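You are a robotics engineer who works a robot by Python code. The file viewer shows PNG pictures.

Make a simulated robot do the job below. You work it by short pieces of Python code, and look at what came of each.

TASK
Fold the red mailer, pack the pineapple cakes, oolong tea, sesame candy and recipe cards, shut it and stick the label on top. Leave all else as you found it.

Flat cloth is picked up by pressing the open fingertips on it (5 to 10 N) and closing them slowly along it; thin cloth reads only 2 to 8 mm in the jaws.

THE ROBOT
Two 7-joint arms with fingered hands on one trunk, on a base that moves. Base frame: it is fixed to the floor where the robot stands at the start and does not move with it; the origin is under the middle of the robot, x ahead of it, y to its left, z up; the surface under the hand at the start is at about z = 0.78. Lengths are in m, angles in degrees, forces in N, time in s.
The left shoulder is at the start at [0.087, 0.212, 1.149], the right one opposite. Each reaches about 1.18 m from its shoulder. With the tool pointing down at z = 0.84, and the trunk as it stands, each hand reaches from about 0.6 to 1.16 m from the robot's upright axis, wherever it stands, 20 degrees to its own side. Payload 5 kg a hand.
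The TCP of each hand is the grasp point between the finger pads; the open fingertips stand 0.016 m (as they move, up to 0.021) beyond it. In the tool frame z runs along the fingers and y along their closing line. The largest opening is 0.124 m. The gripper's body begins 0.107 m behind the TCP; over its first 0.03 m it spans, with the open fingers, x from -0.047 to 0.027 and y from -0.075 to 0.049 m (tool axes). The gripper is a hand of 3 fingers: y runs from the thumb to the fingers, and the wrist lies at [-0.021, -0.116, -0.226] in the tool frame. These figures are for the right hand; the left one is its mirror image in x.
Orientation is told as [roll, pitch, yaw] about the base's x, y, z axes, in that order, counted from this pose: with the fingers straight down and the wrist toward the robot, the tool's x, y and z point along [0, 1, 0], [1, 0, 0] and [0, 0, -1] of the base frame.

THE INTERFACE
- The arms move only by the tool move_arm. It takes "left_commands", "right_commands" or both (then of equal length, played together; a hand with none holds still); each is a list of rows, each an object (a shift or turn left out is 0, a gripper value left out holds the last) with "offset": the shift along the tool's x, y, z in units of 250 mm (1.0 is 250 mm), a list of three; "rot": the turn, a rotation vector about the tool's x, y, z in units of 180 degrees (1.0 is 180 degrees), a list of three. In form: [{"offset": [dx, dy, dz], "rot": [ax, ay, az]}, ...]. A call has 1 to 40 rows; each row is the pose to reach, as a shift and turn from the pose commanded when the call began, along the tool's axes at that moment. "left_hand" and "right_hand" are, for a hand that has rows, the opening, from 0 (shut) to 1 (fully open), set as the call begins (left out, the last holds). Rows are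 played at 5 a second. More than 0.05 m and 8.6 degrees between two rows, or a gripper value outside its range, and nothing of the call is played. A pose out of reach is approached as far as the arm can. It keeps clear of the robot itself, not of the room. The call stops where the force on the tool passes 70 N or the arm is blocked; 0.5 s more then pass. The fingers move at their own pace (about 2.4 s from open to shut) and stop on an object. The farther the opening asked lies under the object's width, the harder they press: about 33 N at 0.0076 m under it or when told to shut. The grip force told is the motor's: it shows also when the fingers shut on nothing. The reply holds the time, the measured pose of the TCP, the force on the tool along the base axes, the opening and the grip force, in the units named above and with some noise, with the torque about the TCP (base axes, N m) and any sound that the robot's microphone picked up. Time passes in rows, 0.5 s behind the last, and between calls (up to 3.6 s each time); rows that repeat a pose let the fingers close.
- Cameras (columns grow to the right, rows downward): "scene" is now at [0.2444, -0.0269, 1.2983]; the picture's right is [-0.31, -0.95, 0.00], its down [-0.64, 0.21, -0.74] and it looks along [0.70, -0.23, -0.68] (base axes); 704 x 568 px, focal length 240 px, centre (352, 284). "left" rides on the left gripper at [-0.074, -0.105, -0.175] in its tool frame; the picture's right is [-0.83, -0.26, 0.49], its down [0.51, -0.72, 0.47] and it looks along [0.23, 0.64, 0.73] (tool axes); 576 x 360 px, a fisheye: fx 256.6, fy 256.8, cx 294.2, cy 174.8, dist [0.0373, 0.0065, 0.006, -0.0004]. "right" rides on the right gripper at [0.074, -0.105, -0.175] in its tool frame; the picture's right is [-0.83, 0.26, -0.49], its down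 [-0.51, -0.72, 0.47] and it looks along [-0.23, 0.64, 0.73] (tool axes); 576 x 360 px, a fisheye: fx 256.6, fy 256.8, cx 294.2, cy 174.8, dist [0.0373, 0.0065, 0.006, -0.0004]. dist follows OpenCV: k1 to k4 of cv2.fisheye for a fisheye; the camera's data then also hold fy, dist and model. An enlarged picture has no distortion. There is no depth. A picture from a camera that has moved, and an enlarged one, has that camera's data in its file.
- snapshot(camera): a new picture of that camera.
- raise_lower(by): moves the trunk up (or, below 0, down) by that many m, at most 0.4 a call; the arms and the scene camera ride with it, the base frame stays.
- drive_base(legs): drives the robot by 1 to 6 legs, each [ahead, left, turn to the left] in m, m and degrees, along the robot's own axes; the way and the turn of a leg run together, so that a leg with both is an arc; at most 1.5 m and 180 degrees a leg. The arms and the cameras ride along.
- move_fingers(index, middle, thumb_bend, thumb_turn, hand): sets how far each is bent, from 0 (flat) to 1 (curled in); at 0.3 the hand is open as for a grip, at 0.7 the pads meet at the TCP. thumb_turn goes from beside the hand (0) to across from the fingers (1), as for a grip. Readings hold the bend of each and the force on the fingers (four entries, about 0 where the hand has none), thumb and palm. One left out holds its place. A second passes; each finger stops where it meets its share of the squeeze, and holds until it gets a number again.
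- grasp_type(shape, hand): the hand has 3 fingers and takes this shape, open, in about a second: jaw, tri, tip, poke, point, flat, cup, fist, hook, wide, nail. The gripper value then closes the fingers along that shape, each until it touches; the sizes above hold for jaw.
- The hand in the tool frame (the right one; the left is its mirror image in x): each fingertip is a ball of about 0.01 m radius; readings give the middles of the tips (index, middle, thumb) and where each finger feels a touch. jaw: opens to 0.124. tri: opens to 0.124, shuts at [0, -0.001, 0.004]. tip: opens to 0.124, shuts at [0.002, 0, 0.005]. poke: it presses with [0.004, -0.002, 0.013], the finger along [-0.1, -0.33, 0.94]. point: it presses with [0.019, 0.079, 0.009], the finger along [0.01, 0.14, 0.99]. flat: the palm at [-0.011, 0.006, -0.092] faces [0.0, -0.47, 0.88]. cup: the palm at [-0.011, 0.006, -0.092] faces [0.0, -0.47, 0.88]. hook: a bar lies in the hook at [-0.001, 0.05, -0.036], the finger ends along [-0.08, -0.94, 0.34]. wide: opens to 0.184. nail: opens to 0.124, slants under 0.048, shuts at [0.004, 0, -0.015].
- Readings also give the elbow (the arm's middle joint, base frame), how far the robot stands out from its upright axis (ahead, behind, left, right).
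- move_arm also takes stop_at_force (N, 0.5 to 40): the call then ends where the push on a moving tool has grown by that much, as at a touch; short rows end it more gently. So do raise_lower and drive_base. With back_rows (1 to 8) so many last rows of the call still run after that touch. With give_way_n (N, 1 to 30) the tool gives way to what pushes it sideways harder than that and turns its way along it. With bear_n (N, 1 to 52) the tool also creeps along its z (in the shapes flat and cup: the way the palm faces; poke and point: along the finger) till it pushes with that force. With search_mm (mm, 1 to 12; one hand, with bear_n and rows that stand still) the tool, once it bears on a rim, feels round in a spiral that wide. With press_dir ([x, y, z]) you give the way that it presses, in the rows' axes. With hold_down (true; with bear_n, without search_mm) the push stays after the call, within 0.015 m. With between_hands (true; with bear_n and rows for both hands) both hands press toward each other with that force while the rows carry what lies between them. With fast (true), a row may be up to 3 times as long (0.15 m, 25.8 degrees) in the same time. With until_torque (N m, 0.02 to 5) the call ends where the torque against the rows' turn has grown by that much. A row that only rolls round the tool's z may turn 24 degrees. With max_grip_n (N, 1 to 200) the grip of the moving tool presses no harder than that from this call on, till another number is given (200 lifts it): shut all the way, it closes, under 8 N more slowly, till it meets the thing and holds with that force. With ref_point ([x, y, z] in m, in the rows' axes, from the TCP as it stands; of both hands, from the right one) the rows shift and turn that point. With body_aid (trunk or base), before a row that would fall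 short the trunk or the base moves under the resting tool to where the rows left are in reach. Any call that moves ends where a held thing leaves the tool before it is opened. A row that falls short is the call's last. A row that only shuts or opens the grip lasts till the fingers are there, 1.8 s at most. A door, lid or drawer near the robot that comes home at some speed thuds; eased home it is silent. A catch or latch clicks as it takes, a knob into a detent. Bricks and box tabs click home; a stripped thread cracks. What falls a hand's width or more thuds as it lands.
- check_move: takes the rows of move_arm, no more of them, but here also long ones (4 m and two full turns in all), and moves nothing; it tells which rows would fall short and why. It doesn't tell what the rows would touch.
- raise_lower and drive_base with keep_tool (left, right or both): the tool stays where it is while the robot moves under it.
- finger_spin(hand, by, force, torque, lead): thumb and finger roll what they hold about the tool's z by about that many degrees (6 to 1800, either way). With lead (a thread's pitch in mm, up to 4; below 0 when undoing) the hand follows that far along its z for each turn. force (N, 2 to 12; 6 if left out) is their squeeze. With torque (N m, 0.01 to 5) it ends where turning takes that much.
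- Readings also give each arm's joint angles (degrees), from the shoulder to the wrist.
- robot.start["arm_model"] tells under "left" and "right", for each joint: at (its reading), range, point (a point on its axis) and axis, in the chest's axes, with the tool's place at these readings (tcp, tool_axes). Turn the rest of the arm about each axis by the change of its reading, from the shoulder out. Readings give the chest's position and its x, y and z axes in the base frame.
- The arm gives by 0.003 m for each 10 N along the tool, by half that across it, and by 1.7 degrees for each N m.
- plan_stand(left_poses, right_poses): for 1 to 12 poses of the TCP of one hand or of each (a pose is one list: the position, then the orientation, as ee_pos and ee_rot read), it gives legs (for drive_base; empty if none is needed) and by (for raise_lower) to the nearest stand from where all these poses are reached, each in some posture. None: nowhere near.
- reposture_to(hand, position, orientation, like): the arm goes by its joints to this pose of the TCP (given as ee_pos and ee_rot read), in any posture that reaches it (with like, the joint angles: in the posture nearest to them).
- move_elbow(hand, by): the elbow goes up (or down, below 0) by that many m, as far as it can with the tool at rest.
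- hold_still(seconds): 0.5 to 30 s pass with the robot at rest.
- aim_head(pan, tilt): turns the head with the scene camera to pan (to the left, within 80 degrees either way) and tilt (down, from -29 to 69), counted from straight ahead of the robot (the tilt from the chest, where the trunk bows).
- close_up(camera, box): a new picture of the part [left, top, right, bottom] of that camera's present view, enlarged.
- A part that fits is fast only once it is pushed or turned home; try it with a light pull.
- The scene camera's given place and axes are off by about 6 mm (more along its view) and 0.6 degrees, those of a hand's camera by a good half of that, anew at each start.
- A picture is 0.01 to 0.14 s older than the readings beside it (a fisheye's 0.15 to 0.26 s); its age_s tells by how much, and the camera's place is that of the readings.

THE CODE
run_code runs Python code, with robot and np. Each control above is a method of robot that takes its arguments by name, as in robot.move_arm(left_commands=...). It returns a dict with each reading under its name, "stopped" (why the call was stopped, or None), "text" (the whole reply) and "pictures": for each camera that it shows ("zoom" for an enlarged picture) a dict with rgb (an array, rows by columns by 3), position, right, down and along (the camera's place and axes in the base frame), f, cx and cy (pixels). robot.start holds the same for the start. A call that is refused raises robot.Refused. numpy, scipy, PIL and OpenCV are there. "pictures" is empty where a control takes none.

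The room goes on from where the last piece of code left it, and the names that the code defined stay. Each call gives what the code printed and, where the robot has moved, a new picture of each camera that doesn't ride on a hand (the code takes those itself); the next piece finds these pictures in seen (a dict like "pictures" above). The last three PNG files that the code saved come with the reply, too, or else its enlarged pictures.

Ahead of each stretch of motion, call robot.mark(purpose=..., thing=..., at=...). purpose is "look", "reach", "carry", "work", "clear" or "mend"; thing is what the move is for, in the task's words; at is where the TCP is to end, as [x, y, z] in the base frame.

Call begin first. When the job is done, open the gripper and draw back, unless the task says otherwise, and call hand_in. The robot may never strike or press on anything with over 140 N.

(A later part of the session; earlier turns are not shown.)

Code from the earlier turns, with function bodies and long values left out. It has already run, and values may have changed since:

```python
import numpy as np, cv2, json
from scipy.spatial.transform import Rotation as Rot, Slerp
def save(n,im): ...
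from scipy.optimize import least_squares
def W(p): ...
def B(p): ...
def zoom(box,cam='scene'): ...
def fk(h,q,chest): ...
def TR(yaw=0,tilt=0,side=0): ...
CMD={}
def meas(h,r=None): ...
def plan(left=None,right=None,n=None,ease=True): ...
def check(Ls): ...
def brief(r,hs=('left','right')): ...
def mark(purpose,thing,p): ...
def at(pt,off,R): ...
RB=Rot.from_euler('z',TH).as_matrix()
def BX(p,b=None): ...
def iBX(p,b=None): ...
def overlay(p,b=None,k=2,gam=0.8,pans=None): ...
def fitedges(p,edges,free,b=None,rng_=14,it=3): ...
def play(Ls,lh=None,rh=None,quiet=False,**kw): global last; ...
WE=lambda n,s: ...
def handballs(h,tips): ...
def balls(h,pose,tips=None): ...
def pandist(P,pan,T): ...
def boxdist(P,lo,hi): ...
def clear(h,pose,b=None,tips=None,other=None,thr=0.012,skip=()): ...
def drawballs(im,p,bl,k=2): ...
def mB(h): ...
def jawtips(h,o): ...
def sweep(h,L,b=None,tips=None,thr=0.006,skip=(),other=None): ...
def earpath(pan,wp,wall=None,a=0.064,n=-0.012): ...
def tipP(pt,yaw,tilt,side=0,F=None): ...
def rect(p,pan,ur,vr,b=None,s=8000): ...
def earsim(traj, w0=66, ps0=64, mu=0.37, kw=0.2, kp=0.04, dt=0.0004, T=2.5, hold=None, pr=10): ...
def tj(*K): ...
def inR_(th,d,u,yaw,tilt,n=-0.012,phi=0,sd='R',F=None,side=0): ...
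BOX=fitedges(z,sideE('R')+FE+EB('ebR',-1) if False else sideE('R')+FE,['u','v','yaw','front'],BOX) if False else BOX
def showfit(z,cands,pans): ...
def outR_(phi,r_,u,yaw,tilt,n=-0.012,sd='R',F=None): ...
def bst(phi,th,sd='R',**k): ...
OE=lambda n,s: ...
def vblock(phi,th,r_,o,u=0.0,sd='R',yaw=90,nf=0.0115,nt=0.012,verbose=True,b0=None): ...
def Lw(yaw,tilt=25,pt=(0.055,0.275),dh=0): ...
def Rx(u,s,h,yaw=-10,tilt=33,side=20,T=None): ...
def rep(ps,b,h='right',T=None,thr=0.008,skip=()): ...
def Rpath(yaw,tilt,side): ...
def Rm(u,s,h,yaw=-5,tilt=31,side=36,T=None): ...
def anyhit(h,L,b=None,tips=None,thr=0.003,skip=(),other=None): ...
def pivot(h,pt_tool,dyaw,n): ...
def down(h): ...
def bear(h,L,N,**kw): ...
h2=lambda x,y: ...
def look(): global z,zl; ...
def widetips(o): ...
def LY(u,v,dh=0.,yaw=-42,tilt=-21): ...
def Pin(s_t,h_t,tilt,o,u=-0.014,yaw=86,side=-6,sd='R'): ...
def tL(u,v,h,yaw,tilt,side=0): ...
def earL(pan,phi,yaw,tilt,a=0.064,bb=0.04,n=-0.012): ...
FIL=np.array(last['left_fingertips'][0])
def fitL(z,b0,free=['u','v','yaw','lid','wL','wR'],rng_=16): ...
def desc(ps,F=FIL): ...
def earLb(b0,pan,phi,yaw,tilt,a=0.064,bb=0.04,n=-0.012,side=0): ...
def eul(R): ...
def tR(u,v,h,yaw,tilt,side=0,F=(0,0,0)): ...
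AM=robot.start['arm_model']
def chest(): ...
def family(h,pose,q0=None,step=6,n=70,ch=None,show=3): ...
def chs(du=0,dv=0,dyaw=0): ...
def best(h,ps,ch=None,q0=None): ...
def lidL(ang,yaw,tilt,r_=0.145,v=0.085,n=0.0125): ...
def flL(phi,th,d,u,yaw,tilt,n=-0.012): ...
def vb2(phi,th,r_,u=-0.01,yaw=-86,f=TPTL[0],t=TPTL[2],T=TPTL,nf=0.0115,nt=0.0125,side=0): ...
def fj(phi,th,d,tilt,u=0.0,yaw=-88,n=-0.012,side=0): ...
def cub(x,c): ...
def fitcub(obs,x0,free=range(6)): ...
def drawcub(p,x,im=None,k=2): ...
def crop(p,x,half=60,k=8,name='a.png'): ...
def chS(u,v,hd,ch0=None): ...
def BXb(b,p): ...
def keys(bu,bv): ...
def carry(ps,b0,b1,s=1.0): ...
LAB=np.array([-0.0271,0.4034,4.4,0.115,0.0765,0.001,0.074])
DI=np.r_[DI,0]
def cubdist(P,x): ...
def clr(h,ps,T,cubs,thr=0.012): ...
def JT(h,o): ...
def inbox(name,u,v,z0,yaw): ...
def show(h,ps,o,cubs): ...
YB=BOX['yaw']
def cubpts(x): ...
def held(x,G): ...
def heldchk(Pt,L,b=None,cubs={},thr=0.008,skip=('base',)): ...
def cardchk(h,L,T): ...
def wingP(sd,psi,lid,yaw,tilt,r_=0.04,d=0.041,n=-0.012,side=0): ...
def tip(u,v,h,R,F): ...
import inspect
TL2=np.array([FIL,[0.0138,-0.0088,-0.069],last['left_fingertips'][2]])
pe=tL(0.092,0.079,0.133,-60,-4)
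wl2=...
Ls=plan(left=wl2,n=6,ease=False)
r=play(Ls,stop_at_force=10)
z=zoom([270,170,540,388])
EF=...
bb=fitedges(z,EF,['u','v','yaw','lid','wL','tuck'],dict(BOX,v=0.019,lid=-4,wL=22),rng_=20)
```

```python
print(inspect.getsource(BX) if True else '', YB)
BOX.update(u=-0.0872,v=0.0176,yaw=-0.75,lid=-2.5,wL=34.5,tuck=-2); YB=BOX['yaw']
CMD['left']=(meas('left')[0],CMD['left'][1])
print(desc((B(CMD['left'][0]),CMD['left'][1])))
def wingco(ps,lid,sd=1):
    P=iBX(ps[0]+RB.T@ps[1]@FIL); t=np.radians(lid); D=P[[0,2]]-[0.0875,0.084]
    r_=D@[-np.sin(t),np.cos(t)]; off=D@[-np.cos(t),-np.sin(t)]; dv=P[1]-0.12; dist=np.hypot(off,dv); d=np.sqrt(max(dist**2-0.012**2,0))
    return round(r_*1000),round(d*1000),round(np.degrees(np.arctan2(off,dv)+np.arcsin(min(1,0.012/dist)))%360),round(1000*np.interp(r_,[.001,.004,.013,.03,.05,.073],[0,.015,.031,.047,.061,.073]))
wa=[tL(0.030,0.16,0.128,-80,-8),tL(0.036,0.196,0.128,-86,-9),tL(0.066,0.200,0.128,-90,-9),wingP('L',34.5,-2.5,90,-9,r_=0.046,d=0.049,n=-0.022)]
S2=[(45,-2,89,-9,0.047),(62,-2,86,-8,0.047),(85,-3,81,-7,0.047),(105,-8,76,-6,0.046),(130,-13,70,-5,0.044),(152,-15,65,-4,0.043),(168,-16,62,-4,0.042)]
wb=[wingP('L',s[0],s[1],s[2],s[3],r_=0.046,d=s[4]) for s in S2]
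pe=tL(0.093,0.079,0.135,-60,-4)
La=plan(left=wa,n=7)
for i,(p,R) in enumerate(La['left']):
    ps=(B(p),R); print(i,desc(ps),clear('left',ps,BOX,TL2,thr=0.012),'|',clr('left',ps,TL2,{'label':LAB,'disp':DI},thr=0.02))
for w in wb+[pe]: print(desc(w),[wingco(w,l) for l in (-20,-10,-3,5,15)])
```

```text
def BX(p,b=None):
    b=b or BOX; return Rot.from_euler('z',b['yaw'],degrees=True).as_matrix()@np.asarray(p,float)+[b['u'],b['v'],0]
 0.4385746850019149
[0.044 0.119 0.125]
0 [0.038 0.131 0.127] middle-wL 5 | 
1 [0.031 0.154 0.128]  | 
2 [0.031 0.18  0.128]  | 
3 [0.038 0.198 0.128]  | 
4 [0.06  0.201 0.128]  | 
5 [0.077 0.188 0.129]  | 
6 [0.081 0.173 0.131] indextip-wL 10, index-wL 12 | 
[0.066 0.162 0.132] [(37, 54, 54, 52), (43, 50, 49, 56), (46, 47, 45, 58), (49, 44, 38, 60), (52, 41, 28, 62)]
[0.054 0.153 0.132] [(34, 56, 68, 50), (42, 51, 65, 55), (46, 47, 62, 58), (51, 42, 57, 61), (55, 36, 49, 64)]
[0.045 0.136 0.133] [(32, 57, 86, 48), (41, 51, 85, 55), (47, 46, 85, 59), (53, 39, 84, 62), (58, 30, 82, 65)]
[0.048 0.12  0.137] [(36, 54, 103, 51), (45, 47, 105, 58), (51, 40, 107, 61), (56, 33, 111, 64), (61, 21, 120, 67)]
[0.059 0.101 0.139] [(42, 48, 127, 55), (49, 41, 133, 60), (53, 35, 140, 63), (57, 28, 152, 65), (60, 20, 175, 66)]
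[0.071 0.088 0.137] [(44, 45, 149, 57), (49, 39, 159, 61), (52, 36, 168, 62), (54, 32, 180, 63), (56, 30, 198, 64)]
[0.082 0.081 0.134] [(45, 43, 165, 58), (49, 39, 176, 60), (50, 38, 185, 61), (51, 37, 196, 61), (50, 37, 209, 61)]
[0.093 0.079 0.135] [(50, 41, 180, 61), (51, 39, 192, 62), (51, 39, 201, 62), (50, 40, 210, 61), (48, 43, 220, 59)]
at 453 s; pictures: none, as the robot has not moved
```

```python
La=plan(left=wa,n=7); sv=CMD['left']; CMD['left']=La['left'][-1]; Lb=plan(left=wb+[pe],n=15); CMD['left']=sv
Ls={'left':La['left']+Lb['left']}
t=check(Ls); print(t.split('\n')[0]); assert t.startswith('every')
mark('mend','red mailer (fold the left wing again)',pe[0])
r=play(Ls)
print(desc((B(meas('left')[0]),meas('left')[1]),np.array(r['left_fingertips'][0])))
z=zoom([270,170,540,388])
```

```text
every row is in reach
t 457.9 stopped: None
left tcp [-0.0431  0.2065  0.1144] err [-0.0042 -0.0023  0.0017] F [-0.8 -1.2  0.8] gap 0.1362 grip 0.5 ff [1.5, 0.0, 0.0, 0.0, 0.0, 0.0] q [116, 42, -83, 103, 95, -61, -17]
    tips [[-0.0061, 0.0869, 0.1408], [-0.032, 0.2169, 0.1846], [-0.0537, 0.2275, 0.1126]] elbow [-0.38  0.61  0.33]
  > left_touch: [[-0.0151, 0.1324, -0.0372], -, -]
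  > right_still pressing with: 22
  > right_touch: [[0.0139, 0.0165, 0.0154], -, [0.0061, -0.0251, 0.0159]]
  > left joints allow a turn about the tool's z of: [160.0, -190.0]
[0.08  0.07  0.141]
at 458 s; pictures: scene, 733_zoom.png
```

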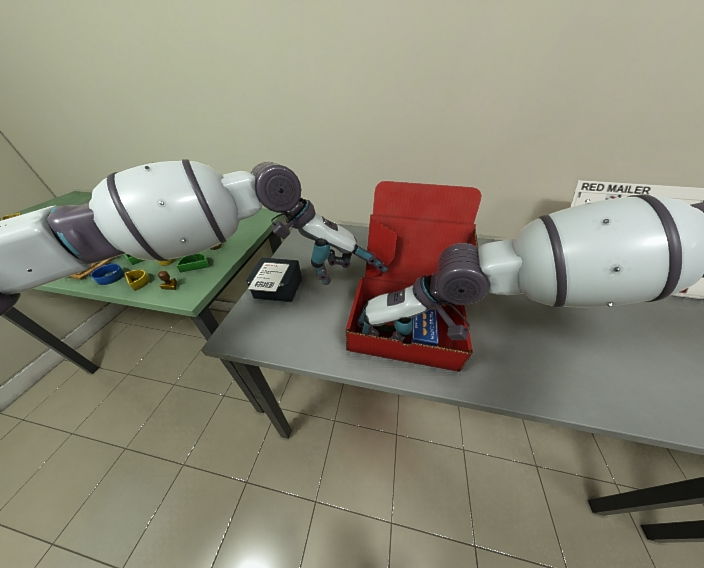

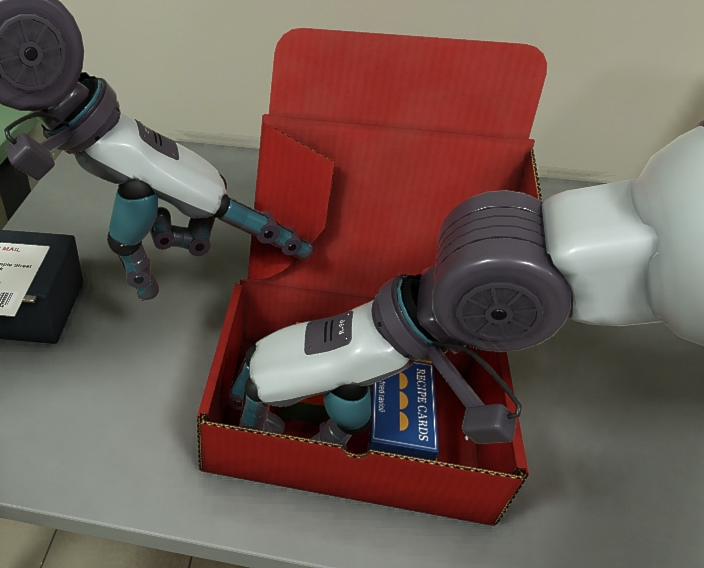

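```python
bb=fitedges(z,EF[:4]+EF[6:],['u','v','yaw','lid','tuck'],dict(BOX,lid=-14,wL=165),rng_=20)
z2=zoom([350,200,420,290]); 
print(eul(meas('left')[1]),eul(CMD['left'][1]),r['left_fingertips'],r['left_bend'])
ims=[overlay(z2,dict(bb,wL=w),k=1,gam=0.6,pans=['wL','lid']) for w in (155,165,175)]
save('o1.png',np.hstack(ims))
```

```text
{'u': -0.0869, 'v': 0.0178, 'yaw': -0.66, 'lid': -19.2644, 'tuck': 1.0527} 54 of 54 med px 0.62
[-63.6  -4.   -0.1] [-63.6  -4.   -0.1] [[-0.0201, 0.1214, -0.0349], [0.0145, -0.0093, -0.0697], [-0.0001, -0.0234, 0.0034]] [0.0, 1.0, 0.62, 1.0]
at 459 s; pictures: none, as the robot has not moved
```

View /tmp/o1.png

```text
The path /tmp/o1.png does not exist. Please provide a valid path.
```

```python
import os; print(os.getcwd())
save('o2.png',np.hstack(ims))
print(iBX(B(CMD['left'][0])),iBX(pe[0]),eul(pe[1]),iBX(B(meas('left')[0])))
```

```text
/workdir/runs/start0
[0.04158982 0.18942485 0.1144    ] [0.04579806 0.19175616 0.11270371] [-60.8  -4.    0. ] [0.04158982 0.18942485 0.1144    ]
at 459 s; pictures: none, as the robot has not moved
```

```python
s=robot.snapshot(camera='left'); print(s['text'][:1500])
p=s['pictures']['left']; print(np.round(B(np.array(p['position'])),4))
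for nm,(pp,R) in (('pe',(W(pe[0]),pe[1])),('meas',meas('left'))): print(nm,np.round(B(pp+R@np.array([-0.074,-0.105,-0.175])),4))
save('o3.png',np.hstack(ims))
```

```text
taken
[-0.1493  0.2578  0.2931]
pe [-0.1487  0.2533  0.2946]
meas [-0.1503  0.2565  0.2964]
at 459 s; pictures: none, as the robot has not moved
```

```python
r=robot.hold_still(seconds=0.5); last=r; brief(r,['left'])
print(iBX(B(meas('left')[0])),eul(meas('left')[1]),desc((B(meas('left')[0]),meas('left')[1]),np.array(r['left_fingertips'][0])))
z2=zoom([350,200,420,290])
save('o4.png',np.hstack([overlay(z2,dict(bb,wL=w),k=1,gam=0.6,pans=['wL','lid']) for w in (160,175)]))
```

```text
t 459.2 stopped: None
left tcp [-0.0417  0.2077  0.1141] err [ 0.0014  0.0012 -0.0003] F [-0.8  0.3 -0.1] gap 0.1275 grip 0.6 ff [1.0, 0.0, 0.1, 0.1, 0.0, 0.0] q [116, 43, -83, 103, 95, -61, -17]
    tips [[-0.0144, 0.0928, 0.1318], [-0.0307, 0.2186, 0.1842], [-0.0525, 0.2286, 0.1122]] elbow [-0.39  0.61  0.32]
  > left_mean force: [-0.97, -0.12, 0.24]
  > left_touch: [[-0.022, 0.1205, -0.0244], -, -]
  > right_mean force: [0.08, -1.2, 21.62]
  > right_still pressing with: 22
  > right_touch: [[0.014, 0.017, 0.0155], -, [0.0058, -0.0252, 0.0161]]
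[0.0430056  0.19063132 0.1141    ] [-63.   -3.7  -0.2] [0.072 0.076 0.132]
at 459 s; pictures: scene, o4.png
```

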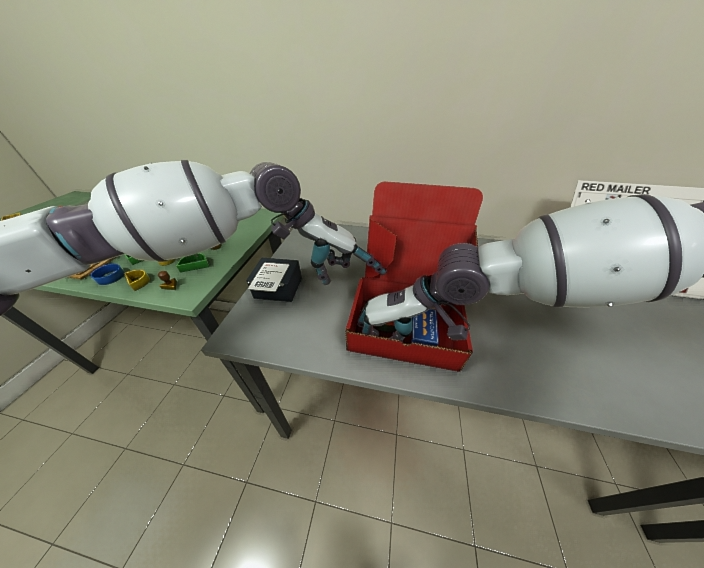

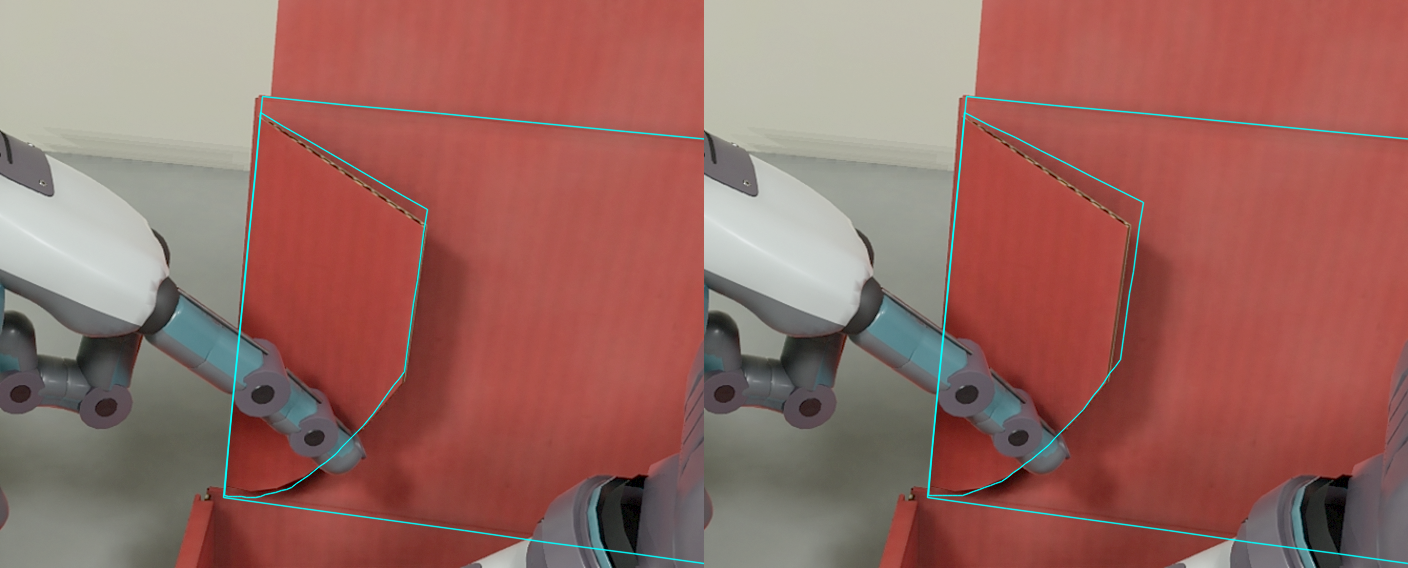

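```python
print(r['left_fingertips'])
CMD['left']=(W(pe[0]),pe[1])
pe2=tL(0.112,0.083,0.143,-55,-4)
Ls=plan(left=[pe2],n=3,ease=False)
print(clear('left',pe2,dict(BOX,lid=-21,wL=178),np.array(r['left_fingertips']),thr=0.01))
mark('work','red mailer (press the left wing flat)',pe2[0])
r=play(Ls,stop_at_force=3.5)
print(r['left_fingertips'],eul(meas('left')[1]),desc((B(meas('left')[0]),meas('left')[1]),np.array(r['left_fingertips'][0])))
z=zoom([270,170,540,388]); bb=fitedges(z,EF[:4]+EF[6:],['u','v','yaw','lid','tuck'],dict(bb,lid=-20),rng_=20)
z2=zoom([350,200,420,290])
save('o4.png',np.hstack([overlay(z2,dict(bb,wL=w),k=1,gam=0.6,pans=['wL','lid']) for w in (168,178)]))
```

```text
[[-0.028, 0.1133, -0.025], [0.0145, -0.0093, -0.0697], [-0.0001, -0.0234, 0.0034]]
indextip-lid 0, index-lid 8, indextip-wL -3, index-wL 5
t 460.4 stopped: None
left tcp [-0.0321  0.2065  0.1222] err [-0.0025 -0.0016  0.0015] F [-0.6  0.6  1. ] gap 0.1285 grip 0.6 ff [1.5, 0.0, 0.1, 0.1, 0.0, 0.0] q [118, 42, -84, 103, 93, -60, -11]
    tips [[0.0055, 0.092, 0.1421], [-0.022, 0.2185, 0.1923], [-0.0446, 0.2265, 0.1203]] elbow [-0.38  0.61  0.33]
  > left_touch: [[-0.0237, 0.1259, -0.0255], -, -]
  > right_still pressing with: 22
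  > right_touch: [[0.0143, 0.0166, 0.0143], -, [0.006, -0.0251, 0.016]]
  > left joints allow a turn about the tool's z of: [160.0, -170.0]
[[-0.0282, 0.1157, -0.0271], [0.0145, -0.0093, -0.0697], [-0.0001, -0.0234, 0.0034]] [-58.4  -3.6  -0.3] [0.092 0.076 0.142]
{'u': -0.0869, 'v': 0.0176, 'yaw': -0.6884, 'lid': -18.9677, 'tuck': 1.0761} 54 of 54 med px 0.62
at 461 s; pictures: scene, o4.png
```

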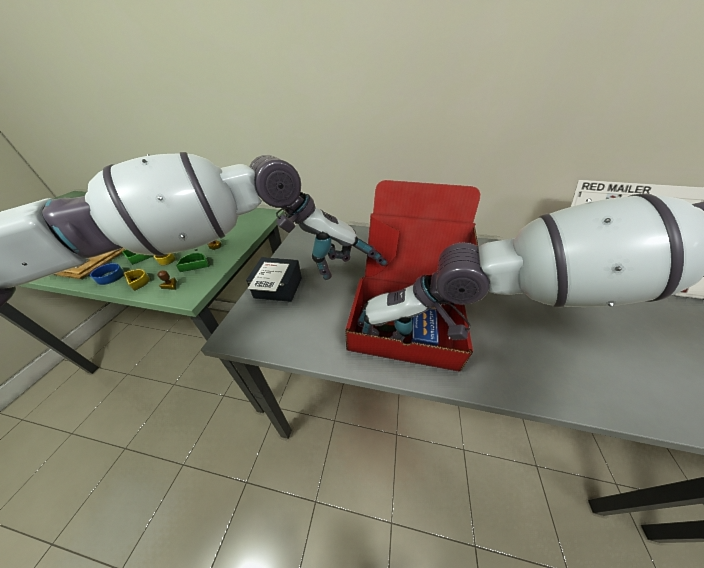

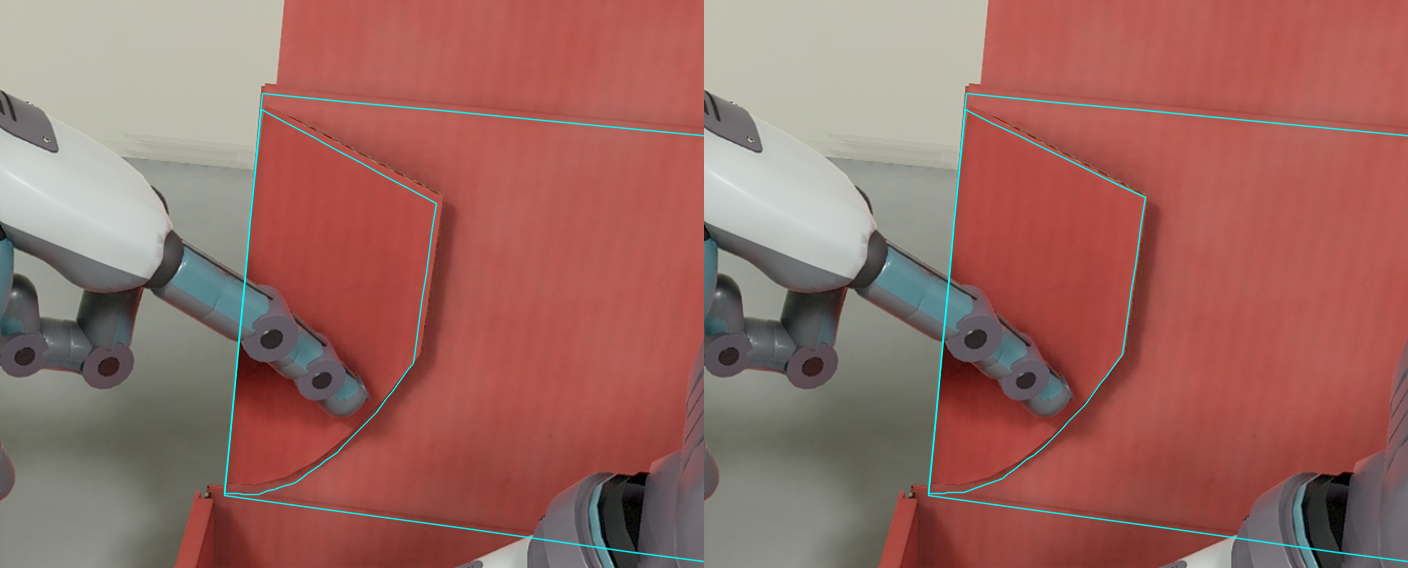

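```python
def link(th,phi,s,n,uh=0.091,hh=0.084):
    t=np.radians(th); a=np.radians(th+phi)
    return np.array([uh-0.168*np.sin(t),hh+0.168*np.cos(t)])+s*np.array([-np.sin(a),np.cos(a)])+n*np.array([np.cos(a),np.sin(a)])
FP=np.array([-0.002,0,0.0045]); FF=np.array([-0.002,0.0115,0.005])
def pinchR(th,phi,T,s=0.057,v=-0.03,uh=0.093,yaw=0):
    q=link(th,phi,s,0,uh); return tR(q[0],v,q[1],yaw,T,0,FP)
def faceR(th,phi,T,s=0.054,v=-0.03,uh=0.091,yaw=0,n=0.012):
    q=link(th,phi,s,n,uh); return tR(q[0],v,q[1],yaw,T,0,FF)
def bx(th,phi,uh=0.091): 
    bk=90-np.degrees(np.arcsin((uh-0.0875)/0.0825)); return dict(BOX,back=bk,lid=th+90-bk,tuck=phi,wL=90,wR=92)
TP=JT('right',0.02); TO=TP.copy(); TO[2]=[0,-0.0715,0.0015]
seq=[('p',-10,0,8),('p',-11,20,25),('p',-12,45,42),('p',-13,70,54),('p',-13,100,62),('f',-13,100,60),('f',10,100,56),('f',35,100,52),('f',61,101.5,48),('f',66,100,48)]
for base in (None,(-0.85,0.0,11.6),(-0.88,0.05,5)):
    print('base',base); q0=np.array(last['right_joint angles'])
    for k,th,ph,T in seq:
        ps=(pinchR if k=='p' else faceR)(th,ph,T)
        o=best('right',ps,ch=None if base is None else chS(*base),q0=q0); q0=np.array(o[0])
        print(k,th,ph,T,np.round(iBX(ps[0]),3),o,clear('right',ps,bx(th,ph,0.093 if k=='p' else 0.091),TP if k=='p' else TO,thr=0.008) if base is None else '')
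print(AM['right']['range'])
```

```text
base None
p -10 0 8 [ 0.131 -0.028  0.31 ] ([-40, 128, 89, 117, 61, -86, 77], 19, 0.0, [-0.23, -0.45, 0.46]) indextip-tuck -1, index-tuck -1, middletip-tuck -1, thumbtip-tuck 1, middle-tuck 6
p -11 20 25 [ 0.114 -0.028  0.309] ([-48, 126, 94, 128, 39, -90, 84], 16, 0.0, [-0.23, -0.47, 0.42]) indextip-tuck -1, middletip-tuck -1, index-tuck -1, thumbtip-tuck 1, middle-tuck 6
p -12 45 42 [ 0.094 -0.028  0.299] ([-58, 125, 95, 137, 13, -95, 88], 7, 0.0, [-0.24, -0.47, 0.36]) indextip-tuck -1, middletip-tuck -1, thumbtip-tuck 1, index-tuck 2
p -13 70 54 [ 0.079 -0.028  0.281] ([-62, 125, 88, 141, -7, -98, 91], 3, 0.0, [-0.24, -0.47, 0.34]) indextip-tuck -1, middletip-tuck -1, thumbtip-tuck 1, index-tuck 6
p -13 100 62 [ 0.07  -0.028  0.253] ([-57, 127, 72, 141, -21, -103, 100], 3, 0.0, [-0.23, -0.46, 0.35]) indextip-tuck -2, middletip-tuck -2, thumbtip-tuck 0, thumb-tuck 3
f -13 100 60 [ 0.065 -0.028  0.255] ([-63, 127, 80, 141, -21, -103, 95], 3, 0.002, [-0.23, -0.46, 0.33]) indextip-tuck -1, middletip-tuck -1
f 10 100 56 [-0.004 -0.028  0.236] ([-63, 131, 62, 141, -47, -112, 100], 3, 0.024, [-0.21, -0.44, 0.31]) middletip-tuck -1, indextip-tuck -1
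f 35 100 52 [-0.063 -0.028  0.186] ([-63, 131, 45, 141, -65, -112, 108], 3, 0.027, [-0.22, -0.44, 0.3]) middletip-tuck 0, indextip-tuck 0
f 61 101.5 48 [-0.095 -0.028  0.112] ([-63, 133, 35, 141, -63, -112, 117], 3, 0.025, [-0.21, -0.43, 0.3]) middletip-tuck 0, indextip-tuck 0
f 66 100 48 [-0.099 -0.028  0.098] ([-63, 134, 34, 141, -62, -112, 118], 3, 0.024, [-0.21, -0.42, 0.3]) middletip-tuck 0, indextip-tuck 0, middle-tuck 8
base (-0.85, 0.0, 11.6)
p -10 0 8 [ 0.131 -0.028  0.31 ] ([-42, 136, 88, 98, 60, -79, 68], 11, 0.0, [-0.31, -0.42, 0.46]) 
p -11 20 25 [ 0.114 -0.028  0.309] ([-44, 132, 87, 111, 39, -78, 81], 15, 0.0, [-0.33, -0.45, 0.44]) 
p -12 45 42 [ 0.094 -0.028  0.299] ([-48, 129, 83, 121, 15, -82, 91], 18, 0.0, [-0.33, -0.46, 0.41]) 
p -13 70 54 [ 0.079 -0.028  0.281] ([-47, 130, 72, 125, -2, -86, 102], 17, 0.0, [-0.33, -0.46, 0.41]) 
p -13 100 62 [ 0.07  -0.028  0.253] ([-51, 131, 68, 125, -16, -91, 106], 15, 0.0, [-0.32, -0.45, 0.39]) 
f -13 100 60 [ 0.065 -0.028  0.255] ([-50, 131, 69, 126, -13, -91, 106], 16, 0.0, [-0.32, -0.45, 0.39]) 
f 10 100 56 [-0.004 -0.028  0.236] ([-51, 130, 68, 134, -11, -98, 105], 10, 0.0, [-0.33, -0.45, 0.39]) 
f 35 100 52 [-0.063 -0.028  0.186] ([-61, 130, 72, 140, -14, -105, 102], 4, 0.0, [-0.33, -0.45, 0.33]) 
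f 61 101.5 48 [-0.095 -0.028  0.112] ([-58, 136, 58, 140, -13, -109, 113], 4, 0.0, [-0.3, -0.42, 0.34]) 
f 66 100 48 [-0.099 -0.028  0.098] ([-59, 136, 57, 139, -15, -110, 114], 5, 0.0, [-0.3, -0.42, 0.33]) 
base (-0.88, 0.05, 5)
p -10 0 8 [ 0.131 -0.028  0.31 ] ([-44, 142, 89, 90, 62, -74, 62], 5, 0.0, [-0.37, -0.38, 0.46]) 
p -11 20 25 [ 0.114 -0.028  0.309] ([-46, 137, 88, 104, 40, -72, 75], 10, 0.0, [-0.38, -0.42, 0.43]) 
p -12 45 42 [ 0.094 -0.028  0.299] ([-51, 133, 86, 115, 15, -74, 88], 14, 0.0, [-0.4, -0.44, 0.4]) 
p -13 70 54 [ 0.079 -0.028  0.281] ([-50, 133, 76, 119, -4, -77, 100], 14, 0.0, [-0.4, -0.44, 0.4]) 
p -13 100 62 [ 0.07  -0.028  0.253] ([-49, 135, 67, 119, -16, -83, 110], 12, 0.0, [-0.39, -0.43, 0.4]) 
f -13 100 60 [ 0.065 -0.028  0.255] ([-49, 135, 67, 120, -13, -82, 109], 12, 0.0, [-0.39, -0.44, 0.4]) 
f 10 100 56 [-0.004 -0.028  0.236] ([-49, 133, 67, 129, -11, -89, 107], 14, 0.0, [-0.4, -0.45, 0.4]) 
f 35 100 52 [-0.063 -0.028  0.186] ([-53, 133, 65, 135, -12, -95, 108], 9, 0.0, [-0.4, -0.45, 0.37]) 
f 61 101.5 48 [-0.095 -0.028  0.112] ([-53, 137, 55, 136, -13, -99, 116], 8, 0.0, [-0.38, -0.42, 0.37]) 
f 66 100 48 [-0.099 -0.028  0.098] ([-54, 137, 54, 135, -14, -100, 116], 9, 0.0, [-0.38, -0.42, 0.36]) 
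[[-66.0, 170.0], [-23.0, 147.0], [-147.0, 147.0], [2.0, 144.0], [-164.0, 164.0], [-115.0, 115.0], [-172.0, 172.0]]
at 461 s; pictures: none, as the robot has not moved
```

```python
print('start origin in table',B(np.zeros(3)))
def pinchR(th,phi,T,s=0.057,v=-0.03,uh=0.093,yaw=0,side=0):
    q=link(th,phi,s,0,uh); return tR(q[0],v,q[1],yaw,T,side,FP)
def faceR(th,phi,T,s=0.054,v=-0.03,uh=0.091,yaw=0,n=0.012,side=0):
    q=link(th,phi,s,n,uh); return tR(q[0],v,q[1],yaw,T,side,FF)
pick=(np.array([-0.075,0.399,0.0745]),TR(4.4,72,0)); place=tR(-0.048,-0.0195,0.125,0,72)
import time; t0=time.time()
for base in ((-0.733,0.019,11.6),(-0.85,0.0,11.6),(-0.92,0.0,11.6),(-0.90,0.1,0)):
    ch=chS(*base); print('base',base)
    for sd in (0,20):
        q0=np.array(last['right_joint angles']); out=[]
        for k,th,ph,T in [seq[i] for i in (0,2,4,7,9)]:
            o=best('right',(pinchR if k=='p' else faceR)(th,ph,T,side=sd),ch=ch,q0=q0); q0=np.array(o[0]); out.append((o[1],o[2]))
        print('  R side',sd,out,o[0])
    q0=np.array(last['left_joint angles'])
    for nm,ps in (('lid-14',lidL(-14,-100,0)),('lid40',lidL(40,-90,0)),('lid90',lidL(90,-85,0)),('pick',pick),('place',place)):
        o=best('left',ps,ch=ch,q0=q0); q0=np.array(o[0]); print('  L',nm,o)
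print(time.time()-t0)
```

```text
start origin in table [-0.69222669  0.27871794 -0.78      ]
base (-0.733, 0.019, 11.6)
  R side 0 [(19, 0.0), (6, 0.0), (3, 0.0), (3, 0.027), (3, 0.024)] [-63, 134, 34, 141, -62, -112, 118]
  R side 20 [(24, 0.0), (5, 0.0), (3, 0.0), (3, 0.02), (3, 0.015)] [-63, 133, 32, 141, -64, -112, 132]
  L lid-14 ([126, 26, -88, 67, 127, -82, -73], 33, 0.0, [-0.29, 0.51, 0.39])
  L lid40 ([125, 44, -91, 101, 120, -66, -52], 43, 0.0, [-0.4, 0.62, 0.38])
  L lid90 ([129, 48, -109, 110, 117, -47, -51], 34, 0.0, [-0.42, 0.64, 0.39])
  L pick ([110, 62, -122, 121, 117, 79, -50], 23, 0.0, [-0.54, 0.69, 0.29])
  L place ([92, 21, -105, 128, 122, 98, -91], 16, 0.0, [-0.34, 0.46, 0.12])
base (-0.85, 0.0, 11.6)
  R side 0 [(11, 0.0), (18, 0.0), (15, 0.0), (4, 0.0), (5, 0.0)] [-58, 137, 56, 139, -14, -110, 115]
  R side 20 [(19, 0.0), (22, 0.0), (19, 0.0), (3, 0.0), (4, 0.0)] [-57, 124, 52, 140, -29, -86, 127]
  L lid-14 ([126, -1, -79, 9, 116, -101, -97], 7, 0.0, [-0.33, 0.28, 0.4])
  L lid40 ([122, 34, -85, 78, 120, -75, -62], 40, 0.0, [-0.45, 0.54, 0.36])
  L lid90 ([114, 40, -89, 90, 114, -62, -57], 50, 0.0, [-0.49, 0.58, 0.31])
  L pick ([105, 56, -109, 106, 120, 68, -47], 38, 0.0, [-0.61, 0.65, 0.26])
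  L place ([95, 23, -99, 116, 128, 86, -83], 28, 0.0, [-0.45, 0.46, 0.14])
base (-0.92, 0.0, 11.6)
  R side 0 [(7, 0.0), (15, 0.0), (14, 0.0), (13, 0.0), (11, 0.0)] [-55, 135, 57, 131, -11, -100, 116]
  R side 20 [(14, 0.0), (22, 0.0), (19, 0.0), (12, 0.0), (12, 0.0)] [-50, 127, 48, 132, -26, -80, 132]
  L lid-14 ([126, -2, -83, 9, 119, -87, -100], 7, 0.01, [-0.4, 0.28, 0.4])
  L lid40 ([122, 25, -86, 61, 122, -79, -69], 36, 0.0, [-0.48, 0.49, 0.36])
  L lid90 ([115, 33, -89, 76, 117, -66, -63], 47, 0.0, [-0.52, 0.54, 0.31])
  L pick ([91, 51, -87, 96, 116, 56, -49], 48, 0.0, [-0.68, 0.62, 0.19])
  L place ([90, 21, -89, 107, 127, 75, -83], 37, 0.0, [-0.53, 0.44, 0.11])
base (-0.9, 0.1, 0)
  R side 0 [(3, 0.002), (11, 0.0), (11, 0.0), (12, 0.0), (11, 0.0)] [-53, 136, 54, 132, -16, -91, 116]
  R side 20 [(8, 0.0), (18, 0.0), (17, 0.0), (14, 0.0), (13, 0.0)] [-51, 127, 49, 131, -31, -68, 133]
  L lid-14 ([126, 5, -80, 9, 117, -97, -93], 7, 0.0, [-0.34, 0.32, 0.4])
  L lid40 ([123, 39, -88, 79, 119, -70, -56], 45, 0.0, [-0.42, 0.59, 0.37])
  L lid90 ([112, 45, -85, 91, 109, -60, -48], 53, 0.0, [-0.46, 0.63, 0.3])
  L pick ([103, 58, -108, 108, 126, 77, -53], 36, 0.0, [-0.56, 0.7, 0.26])
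  L place ([81, 21, -80, 110, 123, 80, -93], 34, 0.0, [-0.47, 0.46, 0.06])
68.55587077140808
at 461 s; pictures: none, as the robot has not moved
```

```python
def faceR2(th,phi,yaw,T,side,s=0.054,v=-0.04,uh=0.091,n=0.0115,tips=None):
    """the leading fingertip ball lies n off the flap's outer face, s from its crease"""
    R=TR(YB+yaw,T,side); a=np.radians(th+phi); nn=Rot.from_euler('z',YB,degrees=True).as_matrix()@np.array([np.cos(a),0,np.sin(a)])
    t=(TO if tips is None else tips)[:2]; F=t[int(np.argmin([(RB.T@R@x)@nn for x in t]))]
    q=link(th,phi,s,n,uh); return tR(q[0],v,q[1],yaw,T,side,F)
q0=np.array([-55,130,50,135,20,-80,60])
for yaw,T,sd in [(0,35,20),(0,25,20),(25,35,0),(25,25,0),(25,35,20),(45,35,0),(45,25,0),(45,20,-15),(60,30,0),(60,15,-20)]:
    out=[]
    for th,ph in ((35,100),(62,101)):
        ps=faceR2(th,ph,yaw,T,sd); o=best('right',ps,q0=q0)
        out.append((o[0],o[1],o[2],clear('right',ps,bx(th,ph),TO,thr=0.008)))
    print(yaw,T,sd); [print('   ',x) for x in out]
```

```text
0 35 20
    ([-63, 104, 97, 141, 56, -48, 75], 3, 0.025, 'middletip-tuck -1, indextip-tuck 7')
    ([-63, 118, 38, 141, -69, -87, 144], 3, 0.024, 'middletip-tuck -1, middle-tuck 3, indextip-tuck 6')
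0 25 20
    ([-63, 113, 104, 141, 61, -73, 84], 3, 0.019, 'middletip-tuck -1, indextip-tuck 7')
    ([-63, 104, 86, 141, 54, -46, 80], 3, 0.025, 'middle-lid 8, middletip-tuck -1, middle-tuck 0, indextip-tuck 5')
25 35 0
    ([-63, 102, 95, 141, 57, -40, 52], 3, 0.021, 'middletip-tuck -1, indextip-tuck 6')
    ([-63, 97, 62, 141, -56, -23, 135], 3, 0.023, 'middletip-tuck -1, middle-tuck 4')
25 25 0
    ([-63, 111, 103, 141, 62, -65, 59], 3, 0.016, 'middletip-tuck -1, indextip-tuck 6')
    ([-63, 106, 88, 141, 57, -48, 56], 3, 0.021, 'middletip-tuck -1, middle-tuck 1')
25 35 20
    ([-63, 94, 84, 141, 31, -13, 74], 3, 0.011, 'middletip-tuck -1')
    ([-63, 95, 65, 141, -53, -17, 145], 3, 0.012, 'middletip-tuck -1, middle-tuck 1')
45 35 0
    ([-63, 95, 87, 141, 54, -17, 38], 3, 0.01, 'middletip-tuck -1')
    ([-63, 94, 69, 141, -33, -10, 111], 3, 0.012, 'middletip-tuck -1, middle-tuck 4')
45 25 0
    ([-63, 100, 96, 141, 67, -36, 35], 3, 0.008, 'middletip-tuck -1')
    ([-63, 98, 80, 141, 56, -22, 35], 3, 0.012, 'middletip-tuck -1, middle-tuck 2')
45 20 -15
    ([-63, 110, 103, 141, 65, -63, 38], 3, 0.013, 'middletip-tuck -1, indextip-tuck 6')
    ([-63, 107, 89, 141, 61, -49, 36], 3, 0.018, 'middletip-tuck -1, middle-tuck 3')
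60 30 0
    ([-63, 95, 90, 141, 70, -21, 17], 3, 0.002, 'middletip-tuck -1')
    ([-63, 95, 76, 141, 56, -11, 23], 3, 0.004, 'middletip-tuck -1, middle-tuck 4')
60 15 -20
    ([-63, 107, 102, 141, 69, -55, 20], 3, 0.009, 'middletip-tuck -1, indextip-tuck 7')
    ([-63, 105, 88, 141, 66, -43, 17], 3, 0.014, 'middletip-tuck -1, middle-tuck 5')
at 461 s; pictures: none, as the robot has not moved
```

```python
def ikm(h,ps,ch,q0,m=12):
    lo,hi=np.array(AM[h]['range']).T; lo=lo+m; hi=hi-m; P=W(ps[0]); q0=np.clip(q0,lo+.1,hi-.1)
    def f(q):
        a,b_,_=fk(h,q,ch); return np.r_[(a-P)*100,Rot.from_matrix(b_.T@ps[1]).as_rotvec()*20,(q-q0)*0.0003]
    s=least_squares(f,q0,bounds=(lo,hi),max_nfev=25,xtol=1e-4,ftol=1e-4); return s.x,np.linalg.norm(s.fun[:6])*10
t0=time.time()
RP=[pinchR(-10,0,8,side=12),pinchR(-13,100,62,side=12),faceR2(35,100,0,50,12),faceR2(64,101,0,46,12)]
RQ=[[-42,136,88,98,60,-79,68],[-51,131,68,125,-16,-91,106],[-53,133,65,135,-12,-95,108],[-53,133,55,135,-20,-95,118]]
LP=[lidL(-16,-98,0),pick,place]; LQ=[[126,26,-88,67,127,-82,-73],[105,56,-109,106,120,68,-47],[95,23,-99,116,128,86,-83]]
for hd in (0,-10,-20):
  for u in (-0.80,-0.85):
    for v in (-0.04,0.03,0.10):
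        ch=chS(u,v,hd)
        print(hd,u,v,[round(ikm('right',p,ch,np.array(q,float))[1]) for p,q in zip(RP,RQ)],[round(ikm('left',p,ch,np.array(q,float))[1]) for p,q in zip(LP,LQ)])
print(time.time()-t0)
```

```text
0 -0.8 -0.04 [72, 43, 81, 91] [0, 0, 0]
0 -0.8 0.03 [31, 0, 79, 79] [0, 0, 0]
0 -0.8 0.1 [0, 0, 85, 77] [0, 0, 0]
0 -0.85 -0.04 [91, 52, 50, 65] [0, 0, 0]
0 -0.85 0.03 [50, 7, 36, 42] [0, 0, 0]
0 -0.85 0.1 [13, 0, 46, 44] [0, 0, 0]
-10 -0.8 -0.04 [157, 115, 103, 116] [0, 0, 9]
-10 -0.8 0.03 [112, 65, 68, 79] [0, 0, 0]
-10 -0.8 0.1 [71, 19, 56, 57] [0, 0, 0]
-10 -0.85 -0.04 [182, 134, 102, 113] [0, 0, 0]
-10 -0.85 0.03 [137, 83, 54, 65] [0, 0, 0]
-10 -0.85 0.1 [97, 36, 14, 25] [0, 0, 0]
-20 -0.8 -0.04 [249, 199, 160, 169] [0, 0, 28]
-20 -0.8 0.03 [202, 147, 108, 117] [0, 0, 12]
-20 -0.8 0.1 [160, 98, 60, 70] [0, 0, 0]
-20 -0.85 -0.04 [278, 225, 174, 180] [0, 0, 5]
-20 -0.85 0.03 [233, 174, 121, 127] [0, 0, 0]
-20 -0.85 0.1 [191, 126, 71, 77] [0, 0, 0]
7.829833984375
at 461 s; pictures: none, as the robot has not moved
```

```python
MX=np.array([-1,1,1]); TPl=JT('left',0.02); TOl=TPl.copy(); TOl[2]=[0,-0.0715,0.0015]
def pinchL(th,phi,T,s=0.057,v=0.02,uh=0.093,yaw=0,side=0):
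    q=link(th,phi,s,0,uh); return tR(q[0],v,q[1],yaw,T,side,FP*MX)
def faceL(th,phi,yaw,T,side,s=0.054,v=0.02,uh=0.091,n=0.0115):
    R=TR(YB+yaw,T,side); a=np.radians(th+phi); nn=Rot.from_euler('z',YB,degrees=True).as_matrix()@np.array([np.cos(a),0,np.sin(a)])
    t=TOl[:2]; F=t[int(np.argmin([(RB.T@R@x)@nn for x in t]))]
    q=link(th,phi,s,n,uh); return at(BX([q[0],v,q[1]]),[0,F[1],F[2]],R)+np.array([-1,0,0])*0-( (RB.T@R@[F[0],0,0])@nn)*nn,R
ch=chest()
for yaw,sd in ((0,0),(0,-15),(-20,0)):
    q=np.array(last['left_joint angles'],float); print('yaw,side',yaw,sd)
    for k,th,ph,T in seq:
        ps=pinchL(th,ph,T,side=sd) if k=='p' else faceL(th,ph,yaw*min(1,max(0,(th+13)/40)),T,sd)
        for _ in range(2): q,e=ikm('left',ps,ch,q,m=8)
        print('  ',k,th,ph,T,np.round(q).astype(int).tolist(),round(e),np.round(B(fk('left',q,ch)[2][3]),2),clear('left',ps,bx(th,ph,0.093 if k=='p' else 0.091),TPl if k=='p' else TOl,thr=0.004))
print(AM['left']['range'])
TCr=JT('right',0.0)
def lidR(th,yaw,T,side,r_=0.14,v=-0.085,n=0.012,uh=0.091):
    R=TR(YB+yaw,T,side); t=np.radians(th); nn=Rot.from_euler('z',YB,degrees=True).as_matrix()@np.array([np.cos(t),0,np.sin(t)])
    F=TCr[int(np.argmin([(RB.T@R@x)@nn for x in TCr]))]
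    q=np.array([uh,0.084])+r_*np.array([-np.sin(t),np.cos(t)])+n*np.array([np.cos(t),np.sin(t)])
    return tR(q[0],v,q[1],yaw,T,side,F)
q=np.array(last['right_joint angles'],float)
for th,yaw,T,sd in ((-16,105,40,15),(-16,110,30,20),(-16,100,50,15),(10,100,35,10),(35,92,25,5),(62,90,15,0),(90,88,5,0)):
    ps=lidR(th,yaw,T,sd)
    for _ in range(2): q,e=ikm('right',ps,ch,q,m=8)
    print(th,yaw,T,sd,np.round(q).astype(int).tolist(),round(e),clear('right',ps,bx(th,100),TCr,thr=0.008))
```

```text
yaw,side 0 0
   p -10 0 8 [134, 19, -84, 101, 59, -82, 71] 0 [-0.27  0.46  0.45] indextip-tuck -1, index-tuck -1, middletip-tuck -1, thumbtip-tuck 1
   p -11 20 25 [134, 23, -88, 114, 40, -81, 84] 0 [-0.29  0.49  0.45] indextip-tuck -1, middletip-tuck -1, index-tuck -1, thumbtip-tuck 1
   p -12 45 42 [132, 24, -96, 123, 16, -85, 95] 0 [-0.29  0.5   0.43] indextip-tuck -1, middletip-tuck -1, thumbtip-tuck 1, index-tuck 2
   p -13 70 54 [126, 24, -99, 127, -4, -91, 98] 0 [-0.28  0.5   0.38] indextip-tuck -1, middletip-tuck -1, thumbtip-tuck 1
   p -13 100 62 [120, 24, -103, 127, -19, -93, 99] 0 [-0.28  0.5   0.33] indextip-tuck -2, middletip-tuck -2, thumbtip-tuck 0, thumb-tuck 3
   f -13 100 60 [121, 24, -102, 128, -16, -93, 98] 0 [-0.29  0.5   0.34] indextip-tuck -1, middletip-tuck -1
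   f 10 100 56 [123, 23, -106, 136, -12, -103, 101] 4 [-0.28  0.49  0.36] middletip-tuck -1, indextip-tuck -1
   f 35 100 52 [93, 20, -90, 136, -33, -105, 76] 35 [-0.33  0.46  0.14] middletip-tuck -1, indextip-tuck -1
   f 61 101.5 48 [83, 23, -93, 136, -40, -102, 76] 31 [-0.38  0.47  0.07] middletip-tuck -1, indextip-tuck -1
   f 66 100 48 [80, 24, -92, 136, -42, -99, 76] 27 [-0.4   0.47  0.06] middletip-tuck -1, indextip-tuck -1
yaw,side 0 -15
   p -10 0 8 [128, 25, -79, 104, 61, -72, 74] 0 [-0.29  0.5   0.41] indextip-tuck -2, index-tuck -1, middletip-tuck 0, thumbtip-tuck 1
   p -11 20 25 [125, 29, -81, 116, 39, -69, 84] 0 [-0.31  0.53  0.39] indextip-tuck -2, index-tuck 0, middletip-tuck 0, thumbtip-tuck 1
   p -12 45 42 [120, 32, -85, 125, 12, -70, 93] 0 [-0.32  0.55  0.35] indextip-tuck -2, middletip-tuck -1, thumbtip-tuck 1, index-tuck 2
   p -13 70 54 [114, 33, -88, 128, -9, -71, 97] 0 [-0.33  0.55  0.3 ] middletip-tuck -1, indextip-tuck -1, thumbtip-tuck 1
   p -13 100 62 [109, 33, -91, 128, -26, -71, 100] 0 [-0.34  0.55  0.26] middletip-tuck -4, indextip-tuck -1, thumbtip-tuck 0, thumb-tuck 3
   f -13 100 60 [109, 33, -91, 129, -22, -72, 99] 0 [-0.34  0.56  0.27] middletip-tuck -1, indextip-tuck 2
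   f 10 100 56 [112, 33, -97, 136, -21, -79, 102] 15 [-0.34  0.56  0.28] middletip-tuck -1
   f 35 100 52 [106, 31, -105, 136, -35, -87, 106] 53 [-0.34  0.54  0.23] middletip-tuck -1
   f 61 101.5 48 [101, 31, -111, 136, -41, -89, 108] 47 [-0.36  0.54  0.19] middletip-tuck -1
   f 66 100 48 [102, 31, -114, 136, -41, -90, 110] 41 [-0.35  0.54  0.19] middletip-tuck -1
yaw,side -20 0
   p -10 0 8 [134, 19, -84, 101, 59, -82, 71] 0 [-0.27  0.46  0.45] indextip-tuck -1, index-tuck -1, middletip-tuck -1, thumbtip-tuck 1
   p -11 20 25 [134, 23, -88, 114, 40, -81, 84] 0 [-0.29  0.49  0.45] indextip-tuck -1, middletip-tuck -1, index-tuck -1, thumbtip-tuck 1
   p -12 45 42 [132, 24, -96, 123, 16, -85, 95] 0 [-0.29  0.5   0.43] indextip-tuck -1, middletip-tuck -1, thumbtip-tuck 1, index-tuck 2
   p -13 70 54 [126, 24, -99, 127, -4, -91, 98] 0 [-0.28  0.5   0.38] indextip-tuck -1, middletip-tuck -1, thumbtip-tuck 1
   p -13 100 62 [120, 24, -103, 127, -19, -93, 99] 0 [-0.28  0.5   0.33] indextip-tuck -2, middletip-tuck -2, thumbtip-tuck 0, thumb-tuck 3
   f -13 100 60 [121, 24, -102, 128, -16, -93, 98] 0 [-0.29  0.5   0.34] indextip-tuck -1, middletip-tuck -1
   f 10 100 56 [126, 30, -109, 136, -17, -85, 104] 15 [-0.31  0.54  0.37] middletip-tuck -1, indextip-tuck 1
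   f 35 100 52 [125, 34, -120, 136, -34, -72, 115] 54 [-0.34  0.57  0.36] middletip-tuck -1
   f 61 101.5 48 [118, 32, -126, 136, -41, -79, 114] 52 [-0.33  0.55  0.3 ] middletip-tuck -1
   f 66 100 48 [118, 30, -129, 136, -41, -82, 116] 46 [-0.32  0.54  0.31] middletip-tuck -1
[[-66.0, 170.0], [-23.0, 147.0], [-147.0, 147.0], [2.0, 144.0], [-164.0, 164.0], [-115.0, 115.0], [-172.0, 172.0]]
-16 105 40 15 [-58, 129, 90, 70, 156, -86, -78] 42 index-lid -1, indextip-lid 0, index-tuck 0, indextip-tuck 4
-16 110 30 20 [-58, 135, 89, 61, 156, -97, -77] 11 index-lid 0, indextip-lid 0, index-tuck 1, indextip-tuck 4
-16 100 50 15 [-58, 125, 91, 75, 156, -78, -77] 75 index-lid 0, indextip-lid 0, index-tuck 0, indextip-tuck 5
10 100 35 10 [-58, 117, 90, 90, 156, -70, -74] 17 indextip-lid 0, index-lid 6, thumbtip-lid 8
35 92 25 5 [-56, 107, 88, 107, 146, -54, -64] 0 indextip-lid 0, thumbtip-lid 1, thumb-lid 8, thumbtip-wR 8
62 90 15 0 [-56, 105, 88, 121, 124, -47, -46] 0 thumbtip-lid -1, indextip-lid 0
90 88 5 0 [-56, 107, 82, 125, 107, -47, -33] 0 thumbtip-lid -1, indextip-lid 0, middletip-lid 0
at 461 s; pictures: none, as the robot has not moved
```

```python
for a in ((-16,100,15,25),(-16,105,20,25),(-16,100,10,30),(-16,110,25,20)):
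    for r_ in (0.14,0.15):
        ps=lidR(*a,r_=r_); print(a,r_,clear('right',ps,bx(-16,100),TCr,thr=0.008),'||',clear('right',ps,bx(-16,0),TCr,thr=0.008))
LPs=[pinchL(-10,0,8),pinchL(-13,100,62),faceL(35,100,0,52,0),faceL(62,101,0,48,0),pick,place]
LQs=[[134,19,-84,101,59,-82,71],[120,24,-103,127,-19,-93,99],[120,24,-103,130,-25,-95,99],[115,24,-103,130,-30,-95,99],[105,56,-109,106,120,68,-47],[95,23,-99,116,128,86,-83]]
RPs=[lidR(-16,100,15,25,r_=0.148),lidR(35,92,12,10),lidR(90,88,3,0),tR(0.04,-0.02,0.105,90,0)]
RQs=[[-50,130,85,60,140,-90,-70],[-56,107,88,107,140,-54,-64],[-56,107,82,125,107,-47,-33],[-45,129,59,122,89,-31,-11]]
for hd in (8,14,20):
  for u in (-0.82,-0.86):
    for v in (-0.06,0.0,0.06):
        ch=chS(u,v,hd)
        print(hd,u,v,'L',[round(ikm('left',p,ch,np.array(q,float),10)[1]) for p,q in zip(LPs,LQs)],'R',[round(ikm('right',p,ch,np.array(q,float),10)[1]) for p,q in zip(RPs,RQs)])
```

```text
(-16, 100, 15, 25) 0.14 indextip-lid 0, index-lid 0, index-tuck 1, indextip-tuck 4 || indextip-lid 0, index-lid 0, index-tuck 0, indextip-tuck 3, palm-tuck 5
(-16, 100, 15, 25) 0.15 indextip-lid 0, index-lid 1, index-tuck 1, indextip-tuck 2 || indextip-lid 0, index-lid 1, index-tuck 0, indextip-tuck 1, palm-tuck 8
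(-16, 105, 20, 25) 0.14 indextip-lid 0, index-lid 0, index-tuck 1, indextip-tuck 4 || indextip-lid 0, index-lid 0, index-tuck 0, indextip-tuck 3, palm-tuck 7
(-16, 105, 20, 25) 0.15 indextip-lid 0, index-lid 1, index-tuck 1, indextip-tuck 2 || indextip-lid 0, index-lid 1, index-tuck 0, indextip-tuck 1
(-16, 100, 10, 30) 0.14 indextip-lid 0, index-lid 2, index-tuck 3, indextip-tuck 6 || indextip-lid 0, index-lid 2, index-tuck 2, indextip-tuck 4
(-16, 100, 10, 30) 0.15 indextip-lid 0, index-lid 2, index-tuck 3, indextip-tuck 3 || indextip-lid 0, index-lid 2, index-tuck 2, indextip-tuck 2
(-16, 110, 25, 20) 0.14 index-lid -1, indextip-lid 0, index-tuck 0, indextip-tuck 3 || index-lid -1, indextip-lid 0, index-tuck -3, indextip-tuck 2, palm-tuck 2
(-16, 110, 25, 20) 0.15 index-lid 0, indextip-lid 0, index-tuck 0, indextip-tuck 1 || index-lid 0, indextip-lid 0, index-tuck -3, indextip-tuck 0, palm-tuck 5
8 -0.82 -0.06 L [0, 0, 22, 23, 0, 0] R [79, 0, 0, 14]
8 -0.82 0.0 L [0, 0, 4, 6, 0, 0] R [63, 0, 0, 0]
8 -0.82 0.06 L [0, 0, 0, 0, 0, 0] R [50, 0, 0, 0]
8 -0.86 -0.06 L [0, 0, 0, 0, 0, 0] R [101, 0, 0, 30]
8 -0.86 0.0 L [0, 0, 0, 0, 0, 0] R [86, 0, 0, 0]
8 -0.86 0.06 L [0, 0, 0, 0, 0, 0] R [74, 0, 0, 0]
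14 -0.82 -0.06 L [0, 0, 1, 4, 0, 0] R [39, 0, 0, 0]
14 -0.82 0.0 L [0, 0, 0, 0, 0, 0] R [25, 0, 0, 0]
14 -0.82 0.06 L [0, 0, 0, 0, 0, 0] R [15, 0, 0, 0]
14 -0.86 -0.06 L [0, 0, 0, 0, 0, 0] R [62, 0, 0, 0]
14 -0.86 0.0 L [0, 0, 0, 0, 0, 0] R [49, 0, 0, 0]
14 -0.86 0.06 L [0, 0, 0, 0, 0, 0] R [40, 0, 0, 0]
20 -0.82 -0.06 L [0, 0, 0, 0, 0, 0] R [3, 0, 0, 0]
20 -0.82 0.0 L [0, 0, 0, 0, 0, 0] R [0, 0, 0, 0]
20 -0.82 0.06 L [0, 0, 0, 0, 0, 0] R [0, 0, 0, 0]
20 -0.86 -0.06 L [0, 0, 0, 0, 0, 0] R [26, 0, 0, 0]
20 -0.86 0.0 L [0, 0, 0, 0, 0, 0] R [16, 0, 0, 0]
20 -0.86 0.06 L [0, 0, 0, 0, 0, 0] R [13, 0, 0, 0]
at 461 s; pictures: none, as the robot has not moved
```

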